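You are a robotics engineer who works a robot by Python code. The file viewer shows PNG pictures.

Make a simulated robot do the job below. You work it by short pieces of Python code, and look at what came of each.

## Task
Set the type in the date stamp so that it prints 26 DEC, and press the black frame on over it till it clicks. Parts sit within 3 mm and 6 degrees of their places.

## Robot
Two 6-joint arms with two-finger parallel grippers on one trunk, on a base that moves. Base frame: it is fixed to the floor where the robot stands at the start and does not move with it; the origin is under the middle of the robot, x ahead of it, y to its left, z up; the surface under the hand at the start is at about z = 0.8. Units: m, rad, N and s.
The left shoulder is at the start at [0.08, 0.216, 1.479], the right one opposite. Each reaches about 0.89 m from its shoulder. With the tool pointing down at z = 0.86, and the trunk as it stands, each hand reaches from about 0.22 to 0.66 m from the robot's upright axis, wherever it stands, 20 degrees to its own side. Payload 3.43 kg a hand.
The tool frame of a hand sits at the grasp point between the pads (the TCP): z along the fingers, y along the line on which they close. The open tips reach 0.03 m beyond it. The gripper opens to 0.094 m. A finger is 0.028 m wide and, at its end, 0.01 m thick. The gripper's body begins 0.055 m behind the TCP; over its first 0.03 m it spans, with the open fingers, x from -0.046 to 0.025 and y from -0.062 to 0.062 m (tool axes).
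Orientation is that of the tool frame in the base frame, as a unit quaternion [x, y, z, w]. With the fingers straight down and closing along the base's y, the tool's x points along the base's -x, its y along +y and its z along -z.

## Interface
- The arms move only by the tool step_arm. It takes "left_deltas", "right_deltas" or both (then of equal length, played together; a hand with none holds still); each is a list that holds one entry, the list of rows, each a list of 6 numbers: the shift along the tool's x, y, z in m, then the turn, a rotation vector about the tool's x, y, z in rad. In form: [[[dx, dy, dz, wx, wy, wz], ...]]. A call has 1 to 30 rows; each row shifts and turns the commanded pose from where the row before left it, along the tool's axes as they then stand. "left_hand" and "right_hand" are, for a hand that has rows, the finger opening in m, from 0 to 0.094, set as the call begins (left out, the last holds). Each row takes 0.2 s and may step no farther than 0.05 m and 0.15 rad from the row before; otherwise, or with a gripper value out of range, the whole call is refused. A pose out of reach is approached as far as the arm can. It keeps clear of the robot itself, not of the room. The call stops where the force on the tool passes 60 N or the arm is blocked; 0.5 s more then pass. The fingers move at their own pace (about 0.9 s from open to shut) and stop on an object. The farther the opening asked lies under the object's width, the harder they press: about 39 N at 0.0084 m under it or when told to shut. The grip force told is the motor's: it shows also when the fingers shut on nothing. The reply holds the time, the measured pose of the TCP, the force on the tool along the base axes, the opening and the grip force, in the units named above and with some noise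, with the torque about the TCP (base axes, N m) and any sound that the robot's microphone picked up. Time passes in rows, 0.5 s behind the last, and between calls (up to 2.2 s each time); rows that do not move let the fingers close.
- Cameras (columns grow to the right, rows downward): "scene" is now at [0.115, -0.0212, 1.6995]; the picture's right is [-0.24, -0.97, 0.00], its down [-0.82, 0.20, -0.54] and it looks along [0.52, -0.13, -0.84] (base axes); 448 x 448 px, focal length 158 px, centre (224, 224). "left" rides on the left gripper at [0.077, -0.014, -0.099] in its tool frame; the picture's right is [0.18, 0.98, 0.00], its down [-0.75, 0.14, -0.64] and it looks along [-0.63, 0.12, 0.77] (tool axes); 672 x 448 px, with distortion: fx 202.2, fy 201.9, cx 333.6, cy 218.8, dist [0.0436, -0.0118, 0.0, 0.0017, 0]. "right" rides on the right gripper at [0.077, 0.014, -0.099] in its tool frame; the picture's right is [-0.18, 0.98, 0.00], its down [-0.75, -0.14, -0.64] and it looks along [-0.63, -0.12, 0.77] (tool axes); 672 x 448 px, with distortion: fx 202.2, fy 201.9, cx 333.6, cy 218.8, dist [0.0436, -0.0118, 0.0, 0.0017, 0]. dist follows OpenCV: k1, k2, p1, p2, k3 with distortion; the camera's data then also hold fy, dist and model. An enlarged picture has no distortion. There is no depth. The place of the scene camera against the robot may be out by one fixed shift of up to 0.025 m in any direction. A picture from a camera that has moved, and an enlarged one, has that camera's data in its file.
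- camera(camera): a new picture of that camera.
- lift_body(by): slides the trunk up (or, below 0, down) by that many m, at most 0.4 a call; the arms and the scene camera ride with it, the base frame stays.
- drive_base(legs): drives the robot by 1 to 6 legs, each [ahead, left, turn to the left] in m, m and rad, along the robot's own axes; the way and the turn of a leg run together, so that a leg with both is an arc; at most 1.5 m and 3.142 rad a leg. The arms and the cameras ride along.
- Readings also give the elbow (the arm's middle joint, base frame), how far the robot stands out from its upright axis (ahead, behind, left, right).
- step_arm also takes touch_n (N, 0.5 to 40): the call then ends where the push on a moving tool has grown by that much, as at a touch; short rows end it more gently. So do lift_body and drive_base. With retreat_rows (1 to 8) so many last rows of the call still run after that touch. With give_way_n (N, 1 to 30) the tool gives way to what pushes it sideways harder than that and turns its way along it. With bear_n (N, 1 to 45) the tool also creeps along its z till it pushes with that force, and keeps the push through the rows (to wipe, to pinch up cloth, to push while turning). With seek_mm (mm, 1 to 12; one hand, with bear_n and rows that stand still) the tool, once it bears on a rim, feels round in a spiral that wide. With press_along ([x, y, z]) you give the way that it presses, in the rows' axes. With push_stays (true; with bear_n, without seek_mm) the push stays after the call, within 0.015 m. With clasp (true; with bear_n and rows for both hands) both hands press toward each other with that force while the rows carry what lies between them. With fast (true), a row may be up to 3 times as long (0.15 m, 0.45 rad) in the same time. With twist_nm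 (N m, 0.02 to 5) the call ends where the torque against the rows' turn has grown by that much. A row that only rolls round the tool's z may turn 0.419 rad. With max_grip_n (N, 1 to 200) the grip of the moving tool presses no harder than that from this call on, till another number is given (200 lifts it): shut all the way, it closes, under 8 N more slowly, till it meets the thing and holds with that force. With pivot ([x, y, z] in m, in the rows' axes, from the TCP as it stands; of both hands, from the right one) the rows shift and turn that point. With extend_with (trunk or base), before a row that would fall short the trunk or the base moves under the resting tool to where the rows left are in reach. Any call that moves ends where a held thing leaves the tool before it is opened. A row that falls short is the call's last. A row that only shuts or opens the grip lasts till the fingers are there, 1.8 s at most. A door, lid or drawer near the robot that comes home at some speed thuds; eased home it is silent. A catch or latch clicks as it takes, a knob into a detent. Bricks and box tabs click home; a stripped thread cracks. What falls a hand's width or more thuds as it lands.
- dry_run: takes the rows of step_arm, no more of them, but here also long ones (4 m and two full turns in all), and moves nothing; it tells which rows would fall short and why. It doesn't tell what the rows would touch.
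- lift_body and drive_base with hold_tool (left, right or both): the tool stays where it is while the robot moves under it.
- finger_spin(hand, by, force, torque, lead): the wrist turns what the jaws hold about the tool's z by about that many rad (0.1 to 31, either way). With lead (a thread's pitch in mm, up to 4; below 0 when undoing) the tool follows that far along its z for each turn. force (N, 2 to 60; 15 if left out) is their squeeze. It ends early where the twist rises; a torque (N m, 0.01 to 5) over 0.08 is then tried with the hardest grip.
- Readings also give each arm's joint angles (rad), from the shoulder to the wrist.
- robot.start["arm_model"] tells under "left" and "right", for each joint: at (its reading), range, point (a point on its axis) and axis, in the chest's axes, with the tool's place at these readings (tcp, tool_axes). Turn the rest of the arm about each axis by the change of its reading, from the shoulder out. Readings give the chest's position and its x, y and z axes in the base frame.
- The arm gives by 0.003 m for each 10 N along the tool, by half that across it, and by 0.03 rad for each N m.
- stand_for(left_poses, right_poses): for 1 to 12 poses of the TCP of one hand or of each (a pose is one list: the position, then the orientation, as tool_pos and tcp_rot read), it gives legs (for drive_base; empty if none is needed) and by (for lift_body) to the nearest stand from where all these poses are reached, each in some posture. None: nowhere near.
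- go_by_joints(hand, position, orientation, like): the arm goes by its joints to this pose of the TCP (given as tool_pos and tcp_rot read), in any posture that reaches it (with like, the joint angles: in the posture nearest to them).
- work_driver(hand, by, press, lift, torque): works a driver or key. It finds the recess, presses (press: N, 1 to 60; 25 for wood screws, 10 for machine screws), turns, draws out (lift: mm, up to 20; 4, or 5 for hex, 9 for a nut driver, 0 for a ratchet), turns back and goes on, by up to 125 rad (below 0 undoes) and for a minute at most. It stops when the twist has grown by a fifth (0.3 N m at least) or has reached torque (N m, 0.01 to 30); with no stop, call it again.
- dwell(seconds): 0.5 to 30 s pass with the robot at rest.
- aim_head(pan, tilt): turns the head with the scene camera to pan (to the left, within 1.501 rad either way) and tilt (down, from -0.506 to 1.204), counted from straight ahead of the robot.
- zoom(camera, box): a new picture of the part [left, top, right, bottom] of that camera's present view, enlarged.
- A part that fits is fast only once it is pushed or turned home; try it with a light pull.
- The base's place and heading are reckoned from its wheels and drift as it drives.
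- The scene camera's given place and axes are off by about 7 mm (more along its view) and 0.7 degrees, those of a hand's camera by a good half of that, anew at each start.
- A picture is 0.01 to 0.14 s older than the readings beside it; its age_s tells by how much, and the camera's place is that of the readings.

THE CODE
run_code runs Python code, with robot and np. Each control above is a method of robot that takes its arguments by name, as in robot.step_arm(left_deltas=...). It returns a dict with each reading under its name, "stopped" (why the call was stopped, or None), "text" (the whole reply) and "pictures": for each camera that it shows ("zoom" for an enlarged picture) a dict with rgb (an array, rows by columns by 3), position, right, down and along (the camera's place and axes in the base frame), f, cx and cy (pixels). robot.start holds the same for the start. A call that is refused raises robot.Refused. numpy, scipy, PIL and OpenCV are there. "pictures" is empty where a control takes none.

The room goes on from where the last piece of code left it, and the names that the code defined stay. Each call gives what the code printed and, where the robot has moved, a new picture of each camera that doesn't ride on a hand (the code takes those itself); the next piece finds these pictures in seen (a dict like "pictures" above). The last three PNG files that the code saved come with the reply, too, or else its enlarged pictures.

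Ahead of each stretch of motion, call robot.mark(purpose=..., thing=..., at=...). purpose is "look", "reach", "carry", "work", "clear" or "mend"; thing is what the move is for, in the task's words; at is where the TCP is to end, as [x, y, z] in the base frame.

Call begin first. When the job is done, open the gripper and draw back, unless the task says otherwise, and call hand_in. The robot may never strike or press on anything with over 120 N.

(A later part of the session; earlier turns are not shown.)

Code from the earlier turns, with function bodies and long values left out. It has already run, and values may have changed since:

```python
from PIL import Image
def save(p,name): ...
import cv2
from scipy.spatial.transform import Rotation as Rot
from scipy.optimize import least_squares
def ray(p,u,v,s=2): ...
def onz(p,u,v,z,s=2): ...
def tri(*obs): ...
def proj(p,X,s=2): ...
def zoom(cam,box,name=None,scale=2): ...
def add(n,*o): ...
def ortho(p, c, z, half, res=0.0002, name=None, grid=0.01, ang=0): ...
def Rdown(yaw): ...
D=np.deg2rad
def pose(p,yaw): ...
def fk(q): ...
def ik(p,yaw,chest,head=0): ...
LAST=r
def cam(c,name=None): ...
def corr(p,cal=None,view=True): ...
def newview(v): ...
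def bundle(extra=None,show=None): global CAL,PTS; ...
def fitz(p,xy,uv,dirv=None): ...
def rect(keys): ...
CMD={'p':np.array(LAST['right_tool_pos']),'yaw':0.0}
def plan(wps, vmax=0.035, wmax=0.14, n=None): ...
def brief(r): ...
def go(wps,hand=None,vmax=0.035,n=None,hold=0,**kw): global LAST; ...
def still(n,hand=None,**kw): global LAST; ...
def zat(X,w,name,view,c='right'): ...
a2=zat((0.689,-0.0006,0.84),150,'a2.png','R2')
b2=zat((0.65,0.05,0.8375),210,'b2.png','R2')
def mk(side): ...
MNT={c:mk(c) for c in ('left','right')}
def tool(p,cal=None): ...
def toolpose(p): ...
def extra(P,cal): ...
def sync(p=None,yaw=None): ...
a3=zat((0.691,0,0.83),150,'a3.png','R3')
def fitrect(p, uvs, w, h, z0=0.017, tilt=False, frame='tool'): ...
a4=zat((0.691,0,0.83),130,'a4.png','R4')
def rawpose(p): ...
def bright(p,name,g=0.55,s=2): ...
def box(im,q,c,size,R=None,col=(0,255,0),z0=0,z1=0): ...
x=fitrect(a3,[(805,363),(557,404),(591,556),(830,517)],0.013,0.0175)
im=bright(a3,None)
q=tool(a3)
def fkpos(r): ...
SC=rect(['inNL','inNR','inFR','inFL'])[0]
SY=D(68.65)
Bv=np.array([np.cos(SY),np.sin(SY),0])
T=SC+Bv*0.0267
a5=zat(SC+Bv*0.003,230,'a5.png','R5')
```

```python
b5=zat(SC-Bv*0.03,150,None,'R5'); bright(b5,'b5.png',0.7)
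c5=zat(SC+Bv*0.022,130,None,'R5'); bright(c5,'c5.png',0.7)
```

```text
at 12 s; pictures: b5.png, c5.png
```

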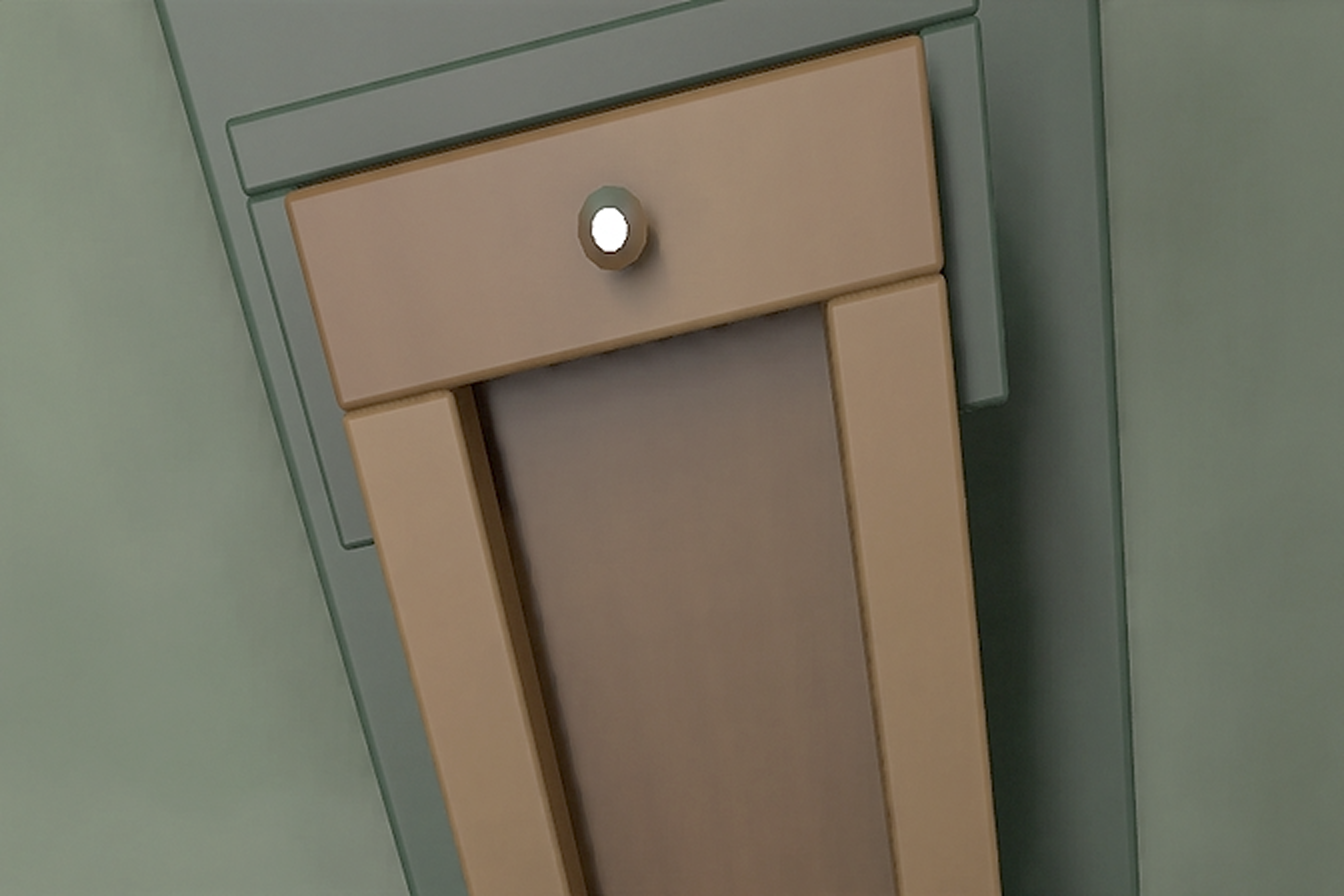

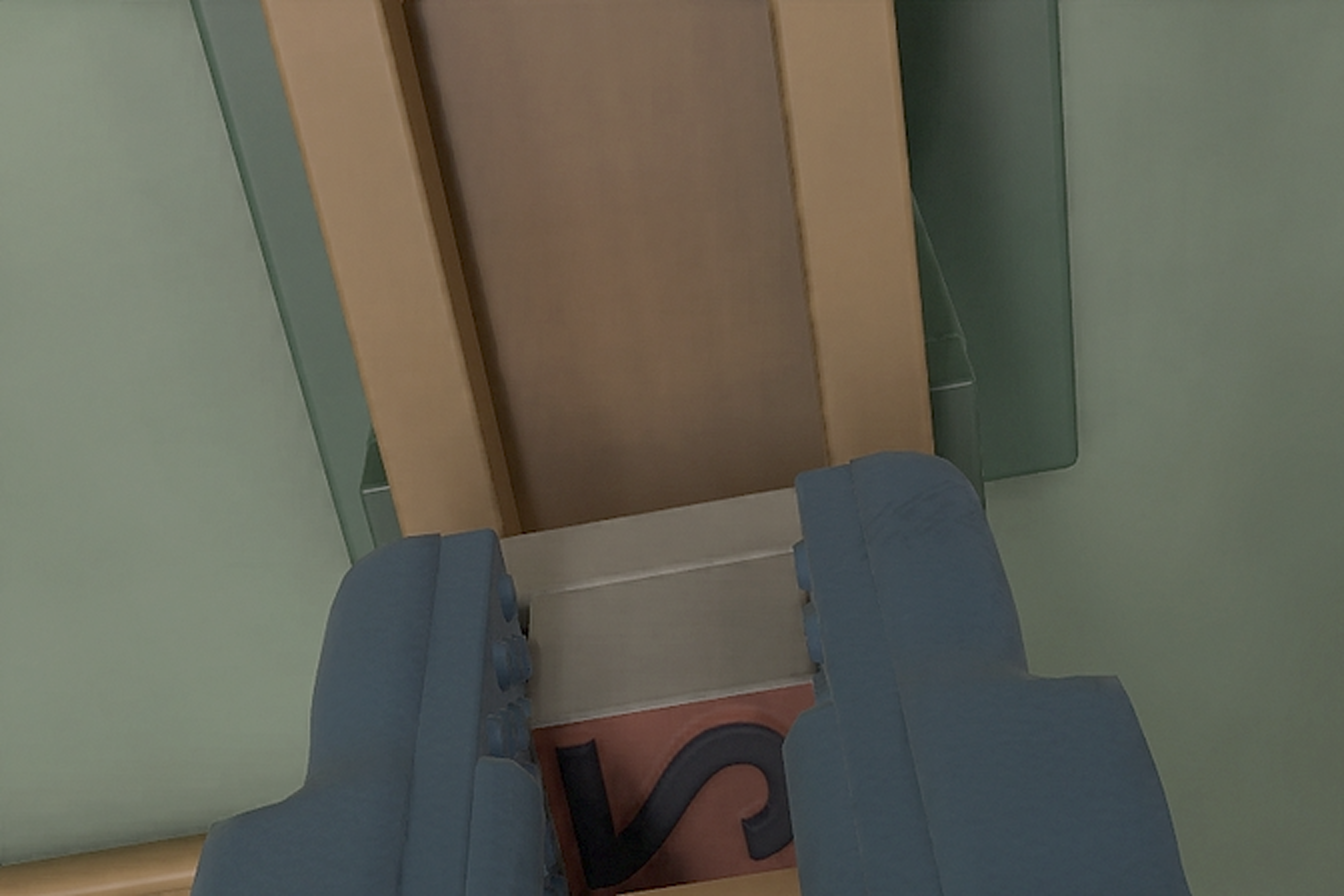

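```python
def fitplane(obs,x0,tilt=False,quiet=False):
    # obs: (pic,u,v,mx,my,mz) with mx or my None for a point on a line; pose in the tool frame
    Q={id(o[0]):tool(o[0]) for o in obs}
    def f(x):
        R=Rot.from_rotvec([x[4],x[5],x[3]] if tilt else [0,0,x[3]]); r=[]
        for p,u,v,mx,my,mz in obs:
            o,d=ray(Q[id(p)],u,v); o=R.inv().apply(o-x[:3]); d=R.inv().apply(d); X=o+d*(mz-o[2])/d[2]
            if mx is not None: r.append(X[0]-mx)
            if my is not None: r.append(X[1]-my)
        return np.array(r)*1000
    s=least_squares(f,list(x0)+[0]+([0,0] if tilt else []),x_scale=1e-3)
    if not quiet: print('centre',(s.x[:3]*1000).round(2),'rot deg',np.degrees(s.x[3:]).round(2),'res mm',s.fun.round(2))
    return s.x
print(rect(['stNL','stNR','stFR','stFL']),rect(['inNL','inNR','inFR','inFL']),np.linalg.norm(PTS['hL']-PTS['hR']))
OX,OY,IX,IY=.0457,.01985,.0344,.01235
ob=[(b5,284,193,OX,-OY,0),(b5,922,32,OX,OY,0),(b5,454,388,IX,-IY,0),(b5,823,302,IX,IY,0),(b5,342,411,IX,-OY,0),(b5,945,272,IX,OY,0),
(b5,456,895,None,-OY,0),(c5,262,0,None,-OY,0),(c5,402,536,None,-OY,0),(b5,1001,895,None,OY,0),(c5,895,0,None,OY,0),(c5,934,452,None,OY,0),
(c5,381,0,None,-IY,0),(c5,495,525,None,-IY,0),(c5,770,0,None,IY,0),(c5,828,460,None,IY,0)]
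xs=fitplane(ob,[.027,0,.055]); xs2=fitplane(ob,[.027,0,.055],True)
q=tool(c5)
for z in (0.018,0.019):
  for uv in [(533,728),(813,683),(640,893),(797,866)]: print(onz(q,*uv,z))
  for uv in [(505,537),(793,488)]: print('bottom',onz(q,*uv,z+.0255))
im=bright(c5,None,.7)
box(im,q,[0.0,0,0.0186],(0.013,0.0175),z1=0.0165); box(im,q,[0.0,0,0.0186],(0.013,0.0235),z0=0.0165,z1=0.0255,col=(0,255,255))
box(im,q,xs[:3],(2*IX,2*IY),Rot.from_rotvec([0,0,xs[3]]),col=(255,0,0),z1=.009)
Image.fromarray(im).save('o1.png')
newview('R5')
add('stFR',(b5,284,193));add('stNR',(b5,922,32));add('inFR',(b5,454,388));add('inNR',(b5,823,302));add('plNL',(c5,1078,465))
bundle(extra,show=('in','st','plNL','2a'))
```

```text
(array([ 0.5016, -0.0833,  0.8991]), np.float64(68.67158282729265), np.float64(-21.32855660361334), np.float64(0.09143711781865743), np.float64(0.03968605613812309)) (array([ 0.5016, -0.0832,  0.8991]), np.float64(68.73669156733054), np.float64(-21.63028360494268), np.float64(0.06882101263333064), np.float64(0.02473767445712313)) 0.08088129324902103
centre [28.55  0.07 54.11] rot deg [0.4] res mm [-0.05  0.16  0.15 -0.14 -0.11  0.22 -0.05 -0.28  0.03  0.2   0.04 -0.02 -0.81  0.27  0.19  0.08  0.18  0.16  0.21 -0.28 -0.15  0.  ]
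centre [28.56  0.02 53.34] rot deg [ 0.29 -2.2  -1.86] res mm [ 0.05 -0.01  0.1  -0.02 -0.12  0.2  -0.08 -0.19  0.03  0.07  0.02  0.05 -0.8   0.25  0.35 -0.    0.13 -0.01  0.26 -0.12 -0.12 -0.04]
[ 0.0063 -0.0083  0.018 ]
[0.0061 0.0085 0.018 ]
[-0.0069 -0.0042  0.018 ]
[-0.0067  0.0059  0.018 ]
bottom [ 0.0067 -0.0108  0.0435]
bottom [0.0065 0.0093 0.0435]
[ 0.0057 -0.0085  0.019 ]
[0.0055 0.0086 0.019 ]
[-0.0076 -0.0043  0.019 ]
[-0.0074  0.0059  0.019 ]
bottom [ 0.0062 -0.0109  0.0445]
bottom [0.006  0.0093 0.0445]
scene [ 0.017   0.0057 -0.0041 -0.0004  0.0083 -0.0117] [0.0028 0.0029 0.0022 0.0031 0.0029 0.002 ]
left [-0.     -0.0017  0.0041  0.0015  0.0016 -0.0075] [0.0004 0.0005 0.0008 0.0029 0.0022 0.0015]
right [-0.0055  0.0011  0.0122  0.0093  0.0005  0.0037] [0.0003 0.0003 0.0007 0.0016 0.0016 0.0014]
odo [-0.0012 -0.0012  0.0001  0.0006  0.      0.0003] [0.0007 0.0009 0.0004 0.0009 0.0008 0.0014]
R0 [ 0.0002 -0.0002  0.0001  0.0005  0.0002 -0.0004] [0.0005 0.0005 0.0004 0.0009 0.0009 0.0009]
L0 [-0.0002  0.0002 -0.      0.0003  0.     -0.0001] [0.0005 0.0005 0.0005 0.001  0.001  0.001 ]
R1 [ 0.0001 -0.0003 -0.0003 -0.0007 -0.0002  0.0005] [0.0003 0.0003 0.0003 0.0009 0.0009 0.0009]
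R2 [ 0.0003  0.0006  0.0007  0.0003 -0.0003 -0.0002] [0.0003 0.0003 0.0004 0.001  0.001  0.0009]
R3 [-0.0001 -0.0008 -0.0001 -0.0003  0.0001 -0.0002] [0.0003 0.0004 0.0004 0.001  0.001  0.001 ]
R5 [-0.0003  0.0005 -0.0004  0.      0.0002  0.0002] [0.0003 0.0004 0.0004 0.0009 0.0009 0.0009]
2a [0.6915 0.0108 0.8309] [0.0005 0.0004 0.0008] [('S0', 1.3, -1.0), ('L0', -1.4, 0.5), ('R1', 0.3, 0.1), ('R2', 1.1, -0.3), ('R3', -0.7, -0.1)]
plNL [0.4879 0.0018 0.8042] [0.0004 0.0004 0.0009] [('S0', -0.2, 0.0), ('R1', 0.0, 0.1), ('R0', 1.2, 0.6), ('R5', -0.1, -0.6)]
stFR [ 0.5043 -0.1339  0.8979] [0.0004 0.0004 0.0008] [('S0', -0.2, 0.1), ('R1', -0.4, 0.2), ('R0', -3.8, -0.2), ('R5', 0.3, 0.4)]
stNL [ 0.5005 -0.034   0.8978] [0.0004 0.0004 0.0008] [('R0', 0.0, 0.4), ('S0', -0.4, -1.2), ('R1', -0.1, -0.4)]
inNR [ 0.4786 -0.1115  0.8978] [0.0004 0.0004 0.0008] [('S0', 1.2, 0.1), ('R1', 0.4, 2.6), ('R5', 1.2, -0.5)]
inFR [ 0.5015 -0.1205  0.8978] [0.0004 0.0004 0.0008] [('S0', 0.8, 0.9), ('R1', 0.5, -0.5), ('R5', -0.4, -0.1)]
inNL [ 0.5034 -0.0472  0.8978] [0.0004 0.0004 0.0008] [('S0', 0.4, -1.4), ('R1', 0.0, -0.1)]
inFL [ 0.5264 -0.0563  0.8978] [0.0004 0.0004 0.0008] [('S0', 0.4, -0.2), ('R1', 0.0, -0.0)]
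stNR [ 0.4672 -0.1194  0.8978] [0.0004 0.0004 0.0008] [('S0', -3.4, 1.8), ('R1', -0.9, -0.6), ('R5', -0.5, 0.4)]
stFL [ 0.5376 -0.0485  0.8978] [0.0004 0.0004 0.0008] [('S0', 4.4, -1.8), ('R1', 0.3, -0.1)]
at 12 s; pictures: o1.png
```

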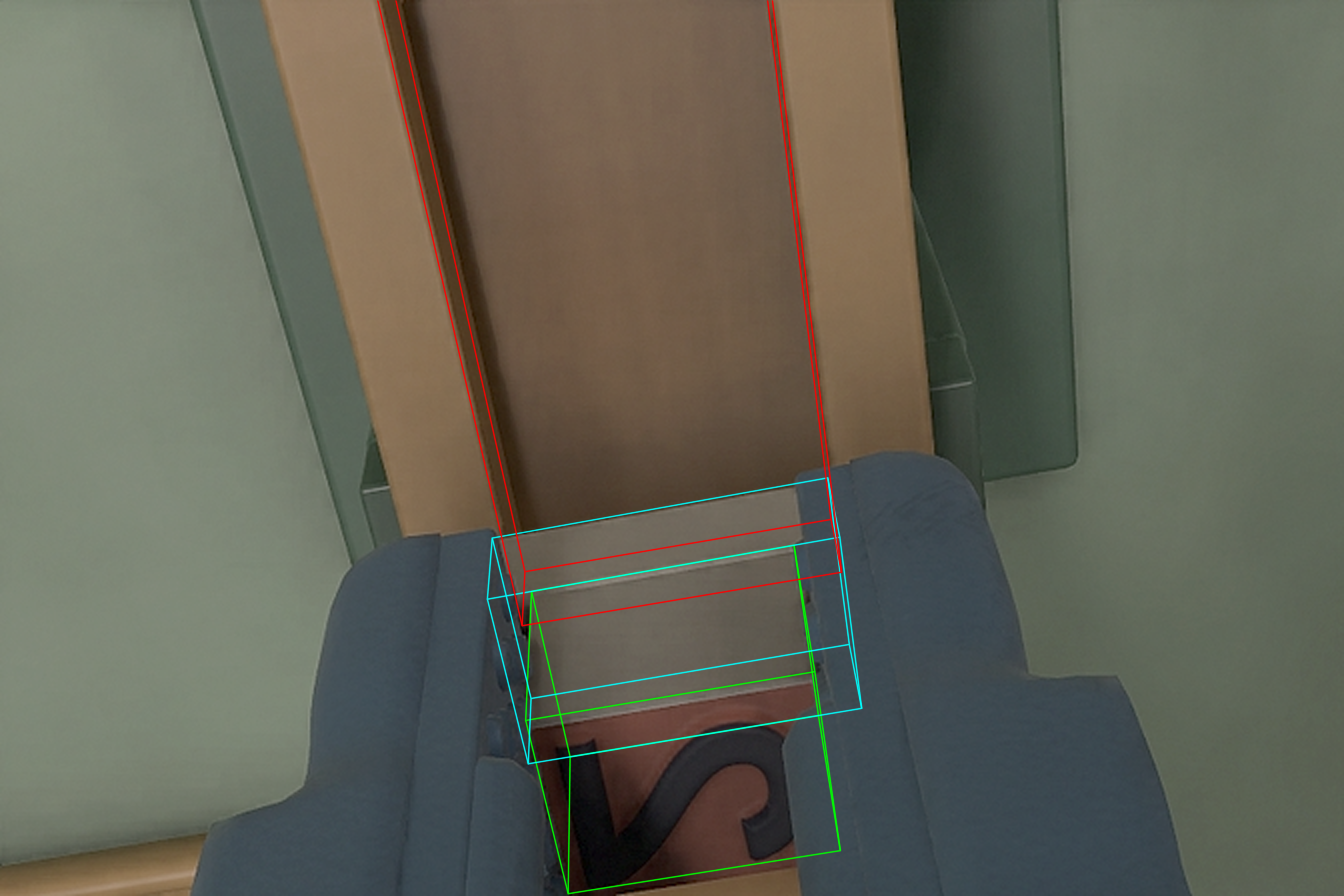

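```python
print(extra.E.T)
print(rect(['stNL','stNR','stFR','stFL']),rect(['inNL','inNR','inFR','inFL']),rect(['2a','2b','2c','2d']))
ob.pop(6)
xs=fitplane(ob,[.027,0,.055])
x=fitrect(a3,[(805,363),(557,404),(591,556),(830,517)],0.013,0.0175)
P,R=toolpose(a3); print('bundle: piece in tool',R.inv().apply(rect(['2a','2b','2c','2d'])[0]-P))
P,R=toolpose(b5); print('bundle: slot in tool',R.inv().apply(rect(['inNL','inNR','inFR','inFL'])[0]-P),P)
q=tool(c5)
for z in (0.0195,0.020):
  for uv in [(533,728),(813,683),(640,893),(797,866)]: print(onz(q,*uv,z))
  for uv in [(505,537),(793,488)]: print('bottom',onz(q,*uv,z+.0255))
```

```text
[[0.0137 0.0136 0.0135 0.0137 0.0138 0.0134 0.0137 0.014  0.0136 0.0136]
 [0.0006 0.0006 0.0006 0.0006 0.0008 0.0006 0.0006 0.0009 0.0008 0.0008]]
(array([ 0.5024, -0.084 ,  0.8978]), np.float64(68.71082461885005), np.float64(-21.34547879196796), np.float64(0.09166592733359488), np.float64(0.039784718901023426)) (array([ 0.5025, -0.0838,  0.8978]), np.float64(68.82760479085822), np.float64(-21.576035660881583), np.float64(0.06887390947175695), np.float64(0.02463545685974546)) (array([ 0.6921, -0.    ,  0.8309]), np.float64(55.76913609240923), np.float64(-34.0412085112388), np.float64(0.017480837507161524), np.float64(0.013012857387939794))
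centre [27.79  0.02 55.91] rot deg [0.32] res mm [-0.01  0.04  0.17 -0.09 -0.12  0.13 -0.08 -0.28  0.03  0.07  0.01  0.01  0.13  0.04  0.09  0.19  0.16  0.1  -0.41 -0.16 -0.03]
centre [-0.0006  0.0007  0.0197] rot deg [-0.135] res [ 1.6 -0.8 -1.2  1.   1.3 -0.7 -1.7  0.5]
bundle: piece in tool [-0.0009  0.0006  0.0201]
bundle: slot in tool [0.0276 0.0002 0.0568] [ 0.5126 -0.058   0.9545]
[ 0.0053 -0.0085  0.0195]
[0.0052 0.0085 0.0195]
[-0.0078 -0.0043  0.0195]
[-0.0077  0.0058  0.0195]
bottom [ 0.0058 -0.0109  0.045 ]
bottom [0.0056 0.0092 0.045 ]
[ 0.005  -0.0085  0.02  ]
[0.0049 0.0085 0.02  ]
[-0.0082 -0.0043  0.02  ]
[-0.008   0.0058  0.02  ]
bottom [ 0.0056 -0.011   0.0455]
bottom [0.0054 0.0092 0.0455]
at 12 s; pictures: none, as the robot has not moved
```

```python
def rel(rows,**kw):
    global LAST
    rows=[list(map(float,r)) for r in rows]
    r=robot.step_arm(right_deltas=[rows],**kw); LAST=r
    for w in rows:
        CMD['p']=CMD['p']+Rdown(CMD['yaw']).apply(w[:3]); CMD['yaw']-=w[5]
    brief(r); return r
r=rel([[.0012,0,.003,0,0,D(.15)],[.0007,0,.003,0,0,D(.15)]]+[[0,0,.002,0,0,0]]*6+[[0,0,.001,0,0,0]]*5,touch_n=3)
c6=zat(SC+Bv*0.015,160,None,'R6'); bright(c6,'c6.png',0.7); print(rawpose(c6)[0],fkpos(LAST))
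```

```text
t 15.3 pos [0.511, -0.0606, 0.9326] cmd [ 0.5106 -0.0601  0.931 ] yaw 68.35 roterr [-0.22  0.13 -0.21] F [0.1, 0.5, 0.9] M [0.02, -0.01, 0.01] open 0.0173 grip 18.9 stopped stopped in row 12 (right hand): the force on the tool changed by as much as was asked; the commanded pose now lies on the row's line, as far along as the tool got
   right_joint angles: [-0.122, -0.161, 0.0, 1.92, -0.003, -1.759, -1.068]
   right joints allow a turn about the tool's z of: [4.014, -1.92]
   chest position: [0.1358, 0.1191, 1.4792]
   stopped in row 12 (right hand): the force on the tool changed by as much as was asked; the commanded pose now lies on the row's line, as far along as the tool got
[ 0.5113 -0.0616  0.9339] [ 0.5105 -0.0612  0.9338]
at 15 s; pictures: scene, c6.png
```

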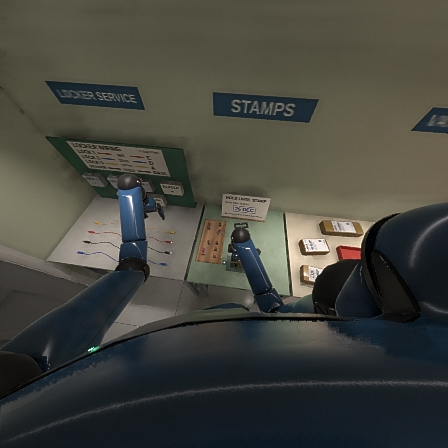

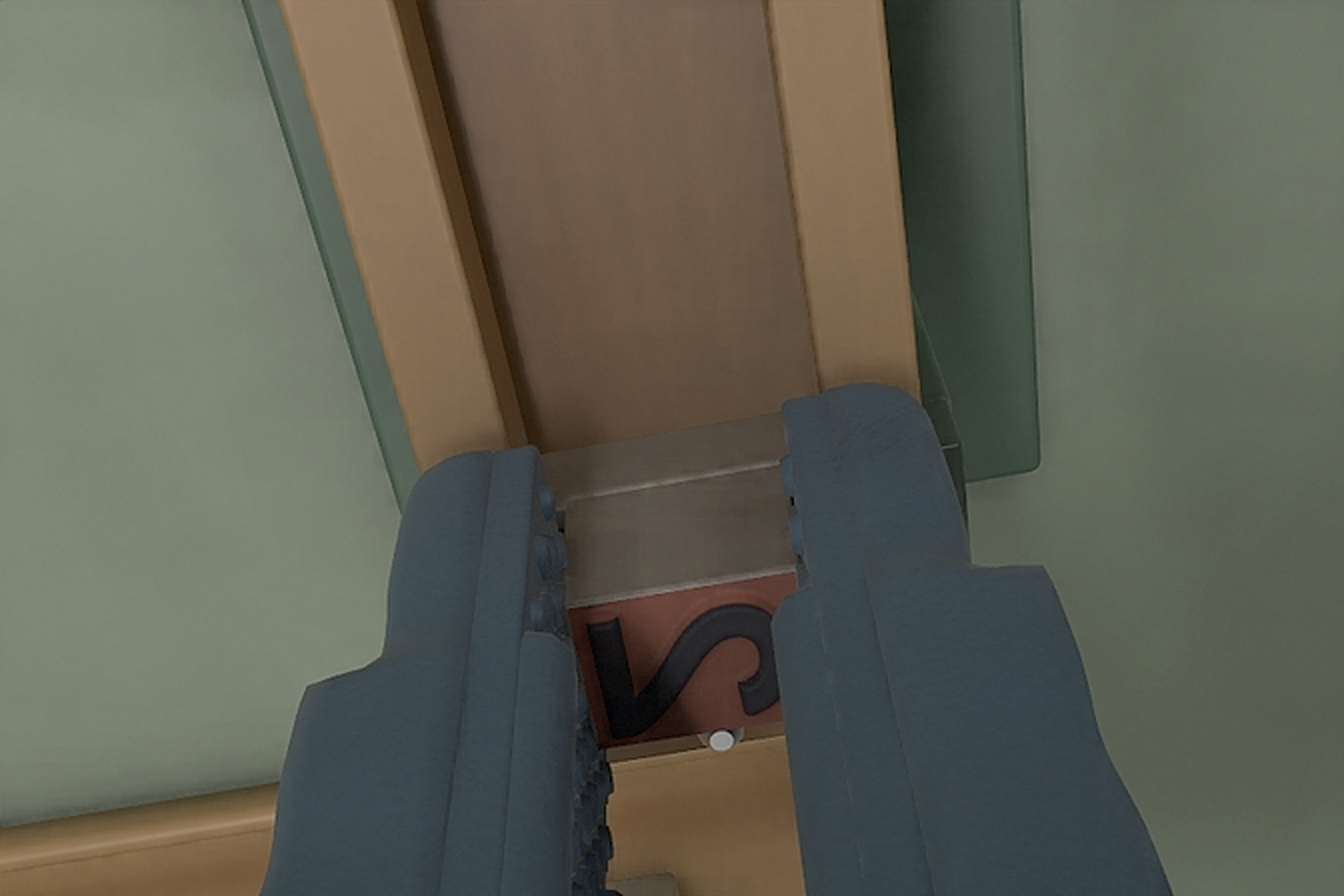

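```python
b6=zat(SC-Bv*0.03,170,None,'R6')
from scipy.ndimage import map_coordinates, gaussian_filter
def edges(p,x,segs,search=0.0008,n=12):
    # find the strongest edge across each model segment; returns fitplane observations
    q=tool(p); R=Rot.from_rotvec([0,0,x[3]]); I=[gaussian_filter(np.sqrt(np.asarray(p['rgb'])[...,c].astype(float)),0.7) for c in range(3)]; out=[]
    for ax,val,lo,hi,mz in segs:
        for t in np.linspace(lo,hi,n):
            s=np.linspace(-search,search,81); prof=0;ok=True
            for dt in (-.0004,-.0002,.0002,.0004,0):
                M=np.c_[val+s,np.full(81,t+dt),np.full(81,mz)] if ax=='x' else np.c_[np.full(81,t+dt),val+s,np.full(81,mz)]
                uv=proj(q,R.apply(M)+x[:3],1)
                if uv.min()<2 or uv[:,0].max()>669 or uv[:,1].max()>445: ok=False;break
                prof=prof+np.array([map_coordinates(c,[uv[:,1]-.5,uv[:,0]-.5],order=3 if False else 1) for c in I])
            if not ok: continue
            g=np.linalg.norm(np.gradient(gaussian_filter(prof,(0,2)),axis=1),axis=0); k=g.argmax()
            if 2<k<78: out.append((p,uv[k,0]*2,uv[k,1]*2,val if ax=='x' else None,val if ax=='y' else None,mz))
    return out
def autofit(pics,x,segs,searches=(0.002,0.0008),tilt=False):
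    x=np.array(x,float)
    for s in searches:
        ob=sum([edges(p,x,segs,s) for p in pics],[])
        for it in range(3):
            x=fitplane(ob,x[:3],quiet=True); R=Rot.from_rotvec([0,0,x[3]]); res=[]
            for p,u,v,mx,my,mz in ob:
                X=R.inv().apply(onz(tool(p),u,v,x[2]+mz)-x[:3]); res.append(X[0]-mx if mx is not None else X[1]-my)
            res=np.array(res); keep=np.abs(res)<max(0.00025,2*res.std())
            if it<2: ob=[o for o,k in zip(ob,keep) if k]
    G={}
    for o,e in zip(ob,res): G.setdefault(o[3:],[]).append(e*1000)
    print('centre',(x[:3]*1000).round(2),'rot',np.degrees(x[3]).round(2),{k:(len(v),round(float(np.mean(v)),2),round(float(np.std(v)),2)) for k,v in G.items()})
    return x
OX,OY=.0458,.0199
SEG=lambda lo:[('y',OY,lo,.044,0),('y',-OY,lo,.044,0),('x',OX,-.018,.018,0),('x',IX,-.010,.010,0)]
x5=autofit([b5,c5],xs,SEG(-.018),(0.0008,0.0006))
x6=autofit([b6,c6],[.0255,0,.035,0],SEG(-.012),(0.0015,0.0006))
im=bright(b6,None,.7); box(im,tool(b6),x6[:3],(2*IX,2*IY),Rot.from_rotvec([0,0,x6[3]]),col=(255,0,0)); box(im,tool(b6),x6[:3],(2*OX,2*OY),Rot.from_rotvec([0,0,x6[3]]),col=(255,0,0)); Image.fromarray(im).save('o1.png')
for h in (.006,.007,.008): print('pin',onz(tool(c6),721,740,x6[2]-h)-x6[:3], onz(tool(b5),609,230,x5[2]-h)-x5[:3])
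print(onz(tool(c6),567,609,.0197),onz(tool(c6),620,745,.0197),onz(tool(c6),620,761,x6[2]))
```

```text
centre [27.77  0.11 56.57] rot 0.2 {(None, 0.0199, 0): (13, -0.0, 0.05), (None, -0.0199, 0): (14, 0.0, 0.15), (0.0458, None, 0): (12, 0.01, 0.02), (0.0344, None, 0): (9, -0.01, 0.01)}
centre [25.52 -0.07 35.98] rot -0.54 {(None, 0.0199, 0): (15, 0.03, 0.05), (None, -0.0199, 0): (16, -0.03, 0.12), (0.0458, None, 0): (12, -0.14, 0.01), (0.0344, None, 0): (12, 0.14, 0.21)}
pin [-0.0416  0.0003 -0.006 ] [ 0.0404 -0.0001 -0.006 ]
pin [-0.0409  0.0003 -0.007 ] [ 0.0404 -0.     -0.007 ]
pin [-0.0402  0.0004 -0.008 ] [ 0.0404  0.     -0.008 ]
[ 0.0051 -0.0086  0.0197] [-0.0077 -0.0071  0.0197] [-0.0209 -0.0095  0.036 ]
at 15 s; pictures: o1.png
```

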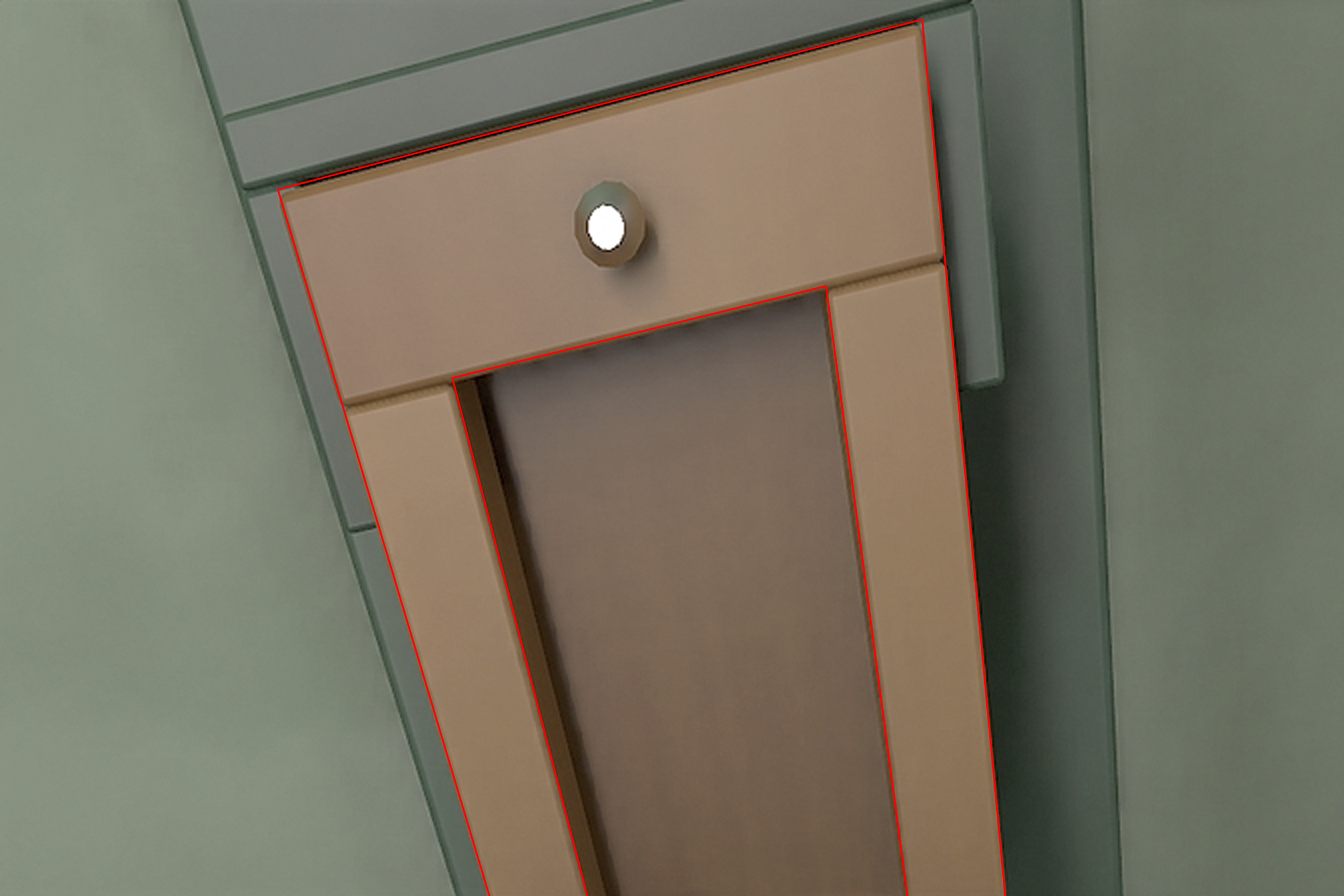

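```python
CMD['p'][2]=0.9335
rel([[-.0008,0,0,0,0,0]])
robot.mark(purpose='clear',thing='type piece 2',at=[0.511,-0.059,0.96])
still(1,hand=0.032)
b7=zat(SC-Bv*0.03,170,None,'R7'); c7=zat(SC+Bv*0.015,160,None,'R7'); bright(c7,'c7.png',0.7)
x7=autofit([b7,c7],[.026,0,.036,0],SEG(-.010),(0.0015,0.0006))
C6,y6=rect(['6a','6b','6c','6d'])[:2]; y6=D(80.1)
G6=C6-0.008*np.array([np.cos(y6),np.sin(y6),0]); print(C6,G6)
```

```text
t 15.8 pos [0.5103, -0.0588, 0.9329] cmd [ 0.5109 -0.0594  0.9335] yaw 68.35 roterr [-0.22  0.13 -0.21] F [-0.4, 0.8, 0.7] M [0.01, -0.01, 0.03] open 0.0173 grip 18.9 stopped None
   right_joint angles: [-0.127, -0.159, 0.0, 1.918, -0.003, -1.759, -1.065]
   right joints allow a turn about the tool's z of: [4.014, -1.92]
   chest position: [0.1358, 0.119, 1.4792]
t 16.4 pos [0.5106, -0.0588, 0.9325] cmd [ 0.5109 -0.0594  0.9335] yaw 68.35 roterr [-0.22  0.13 -0.21] F [0.1, 0.3, 0.3] M [0.01, -0.02, -0.02] open 0.0324 grip 0.0 stopped None
   right_mean force: [0.03, -0.22, 0.61]
   right_joint angles: [-0.127, -0.159, 0.0, 1.916, -0.003, -1.759, -1.065]
   right joints allow a turn about the tool's z of: [4.014, -1.92]
   chest position: [0.136, 0.1191, 1.4792]
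centre [26.49  0.15 35.58] rot -0.54 {(None, 0.0199, 0): (14, -0.0, 0.05), (None, -0.0199, 0): (16, 0.0, 0.12), (0.0458, None, 0): (12, -0.0, 0.01), (0.0344, None, 0): (9, 0.0, 0.02)}
[0.6744 0.062  0.8309] [0.673  0.0541 0.8309]
at 16 s; pictures: scene, c7.png
```

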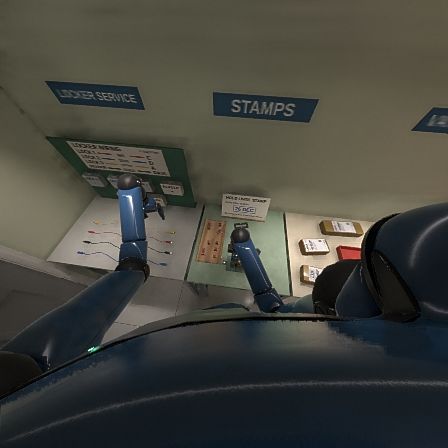

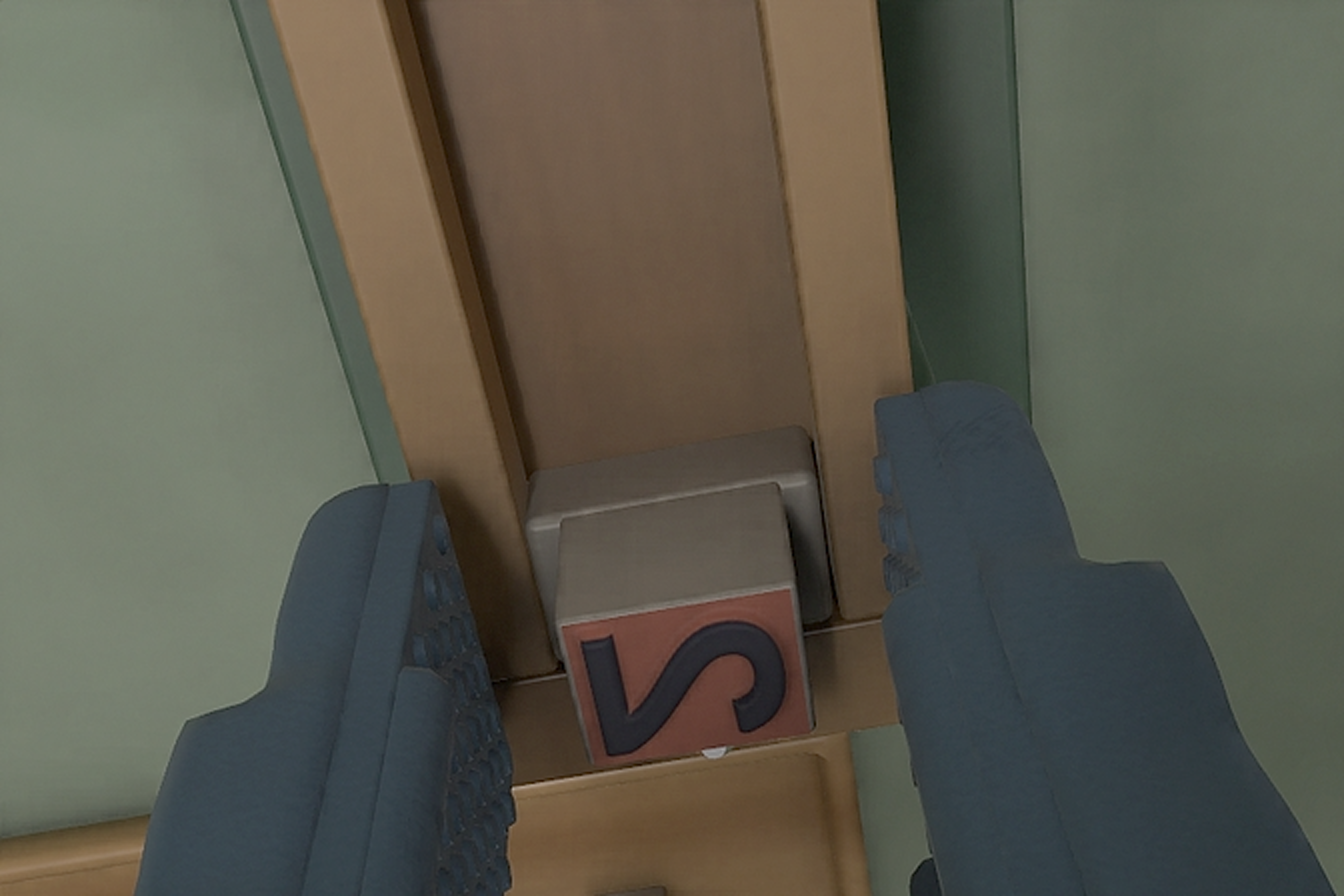

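```python
x=fitrect(c7,[(796,585),(557,625),(591,767),(816,733)],0.013,0.0175)
R7=Rot.from_rotvec([0,0,x7[3]])
print('2 in stamp',R7.inv().apply(x[:3]-x7[:3]))
for uv in [(520,680),(860,621),(520,787),(830,734),(825,621)]: print(R7.inv().apply(onz(tool(c7),*uv,x7[2])-x7[:3]))
robot.mark(purpose='reach',thing='type piece 6',at=[float(G6[0]),float(G6[1]),0.850])
p=CMD['p']
go([(p[0]+.001,p[1]+.001,0.957,CMD['yaw']),(0.57,-0.018,0.962,D(73)),(G6[0]-0.008,G6[1]-0.006,0.905,D(79.5)),(G6[0],G6[1],0.875,y6)])
a8=zat(C6,150,None,'R8'); bright(a8,'a8.png',0.7); print(rawpose(a8)[0],fkpos(LAST))
```

```text
centre [-0.0003  0.0003  0.0179] rot deg [0.2093] res [ 0.   0.3 -0.1 -0.4  0.1  0.4 -0.1 -0.3]
2 in stamp [-0.0268 -0.0001 -0.0176]
[-0.0352 -0.0158  0.    ]
[-0.0351  0.0137  0.    ]
[-0.0464 -0.0185  0.    ]
[-0.0462  0.0099  0.    ]
[-0.0345  0.0108  0.    ]
t 18.6 pos [0.6732, 0.0548, 0.8759] cmd [0.673  0.0541 0.875 ] yaw 80.1 roterr [ 0.25  0.06 -0.24] F [-0.7, -0.3, -0.3] M [0.0, -0.03, 0.03] open 0.0324 grip 0.1 stopped None
   right_joint angles: [-0.318, 0.387, 0.0, 1.058, 0.003, -1.445, -1.077]
   right joints allow a turn about the tool's z of: [4.014, -1.92]
   chest position: [0.1356, 0.1189, 1.4792]
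[0.6734 0.0557 0.876 ] [0.6724 0.054  0.8763]
at 19 s; pictures: scene, a8.png
```

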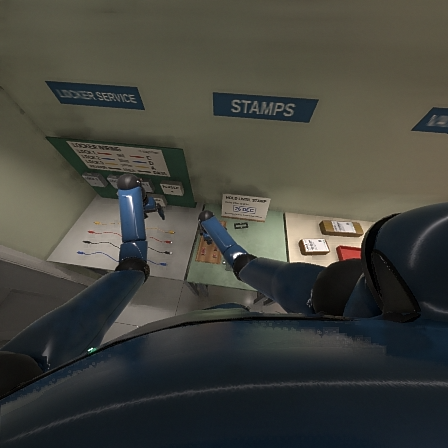

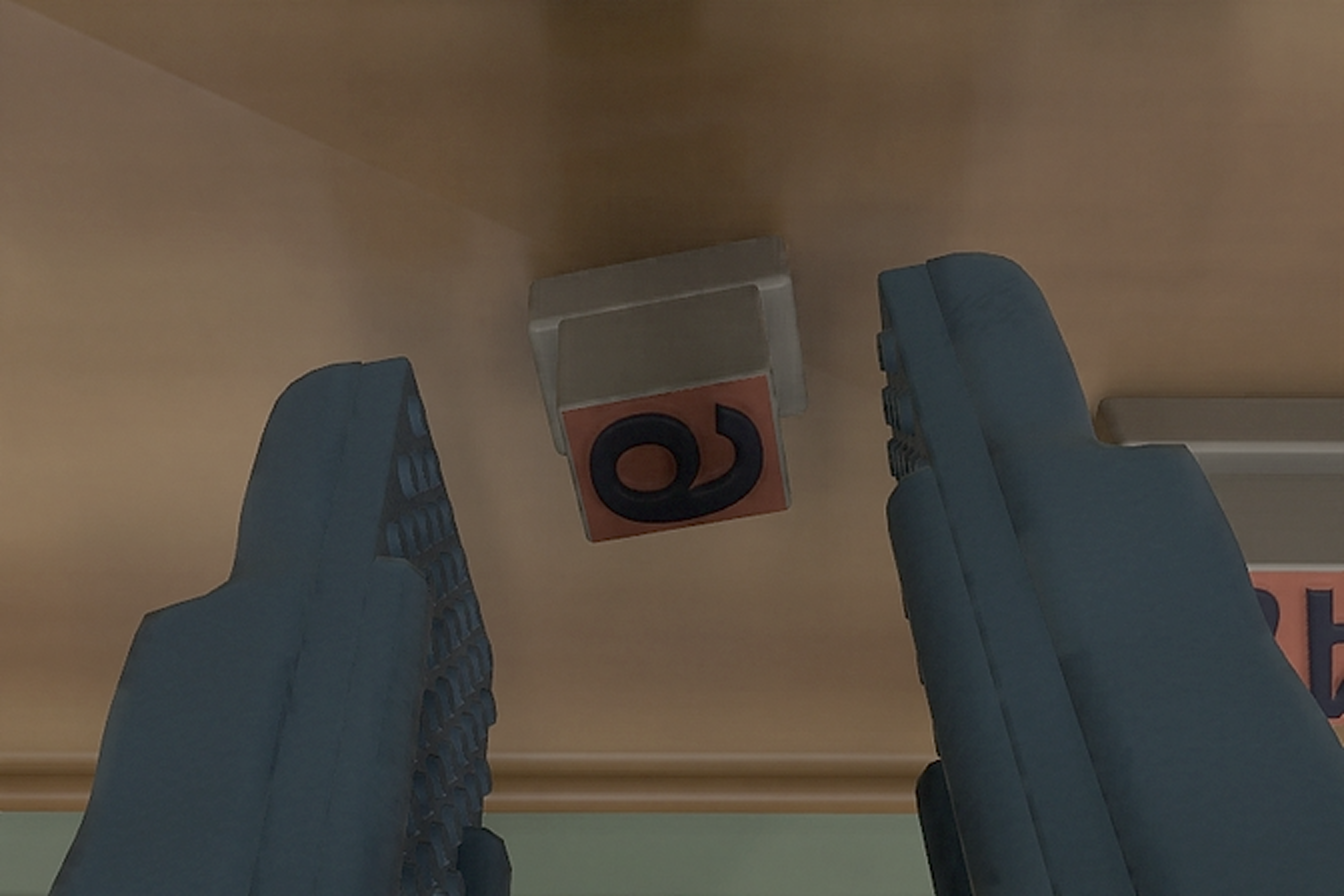

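```python
uv8=[(773,373),(558,409),(588,543),(792,508)]
x=fitrect(a8,uv8,0.013,0.0175)
print(np.mean([onz(tool(a8),*uv,0.876-0.8315) for uv in uv8],0))
b8=zat(PTS['DEC1']*.5+PTS['DEC4']*.5,170,None,'R8'); bright(b8,'b8.png',0.7)
```

```text
centre [-0.0061  0.      0.0438] rot deg [0.0783] res [-0.8 -1.4  0.4 -0.4  0.8  0.1 -0.4  1.8]
[-0.0065 -0.      0.0445]
at 19 s; pictures: b8.png
```

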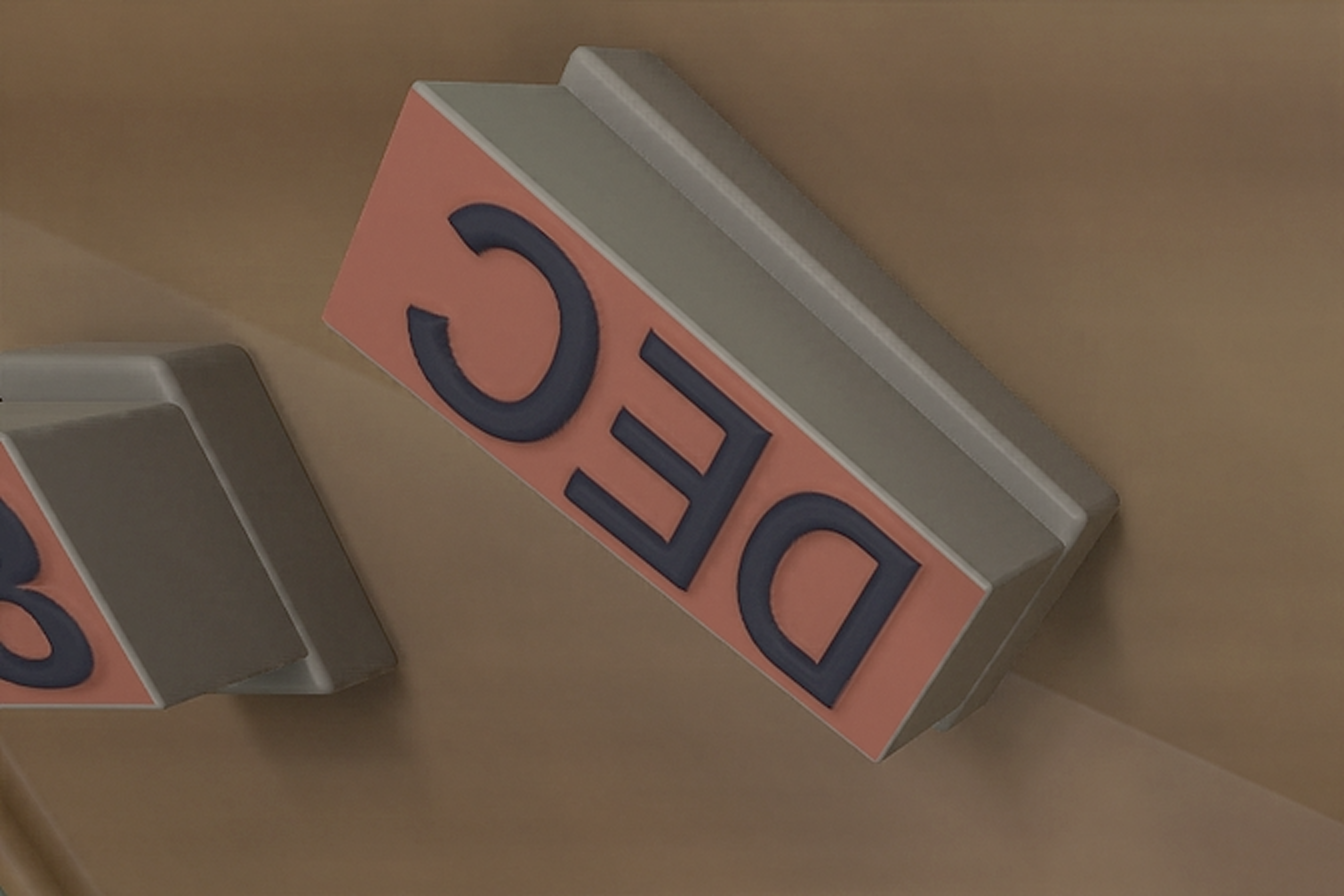

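```python
newview('R8')
for k,uv in zip(['6b','6c','6d','6a'],uv8): add(k,(a8,*uv))
for k,uv in {'DEC1':(991,587),'DEC2':(877,765),'DEC3':(416,81),'DEC4':(321,320)}.items(): add(k,(b8,*uv))
rel([[.0008,0,.006,0,0,0],[.0008,0,.010,0,0,0],[.0002,0,.007,0,0,0],[0,0,.0027,0,0,0]])
a9=zat(C6,130,None,'R9'); bright(a9,'a9.png',0.7)
still(1,hand=0.0,max_grip_n=20)
b9=zat(C6,130,None,'R9'); bright(b9,'b9.png',0.7)
```

```text
t 19.8 pos [0.6734, 0.0523, 0.8494] cmd [0.6727 0.0523 0.8493] yaw 80.1 roterr [ 0.16 -0.01 -0.24] F [0.2, 0.0, 0.5] M [0.03, 0.02, 0.0] open 0.0324 grip 0.1 stopped None
   right_joint angles: [-0.312, 0.412, 0.0, 0.934, 0.003, -1.344, -1.082]
   right joints allow a turn about the tool's z of: [4.014, -1.92]
   chest position: [0.136, 0.1191, 1.4792]
t 20.9 pos [0.6731, 0.0526, 0.8496] cmd [0.6727 0.0523 0.8493] yaw 80.1 roterr [ 0.18  0.15 -0.24] F [0.1, 0.6, 1.0] M [0.01, 0.04, -0.01] open 0.017 grip 17.8 stopped None
   right_mean force: [-0.06, -0.12, 0.41]
   right_joint angles: [-0.314, 0.412, 0.0, 0.934, 0.003, -1.344, -1.082]
   right joints allow a turn about the tool's z of: [4.014, -1.92]
   chest position: [0.1359, 0.1191, 1.4792]
at 21 s; pictures: scene, a9.png, b9.png
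```

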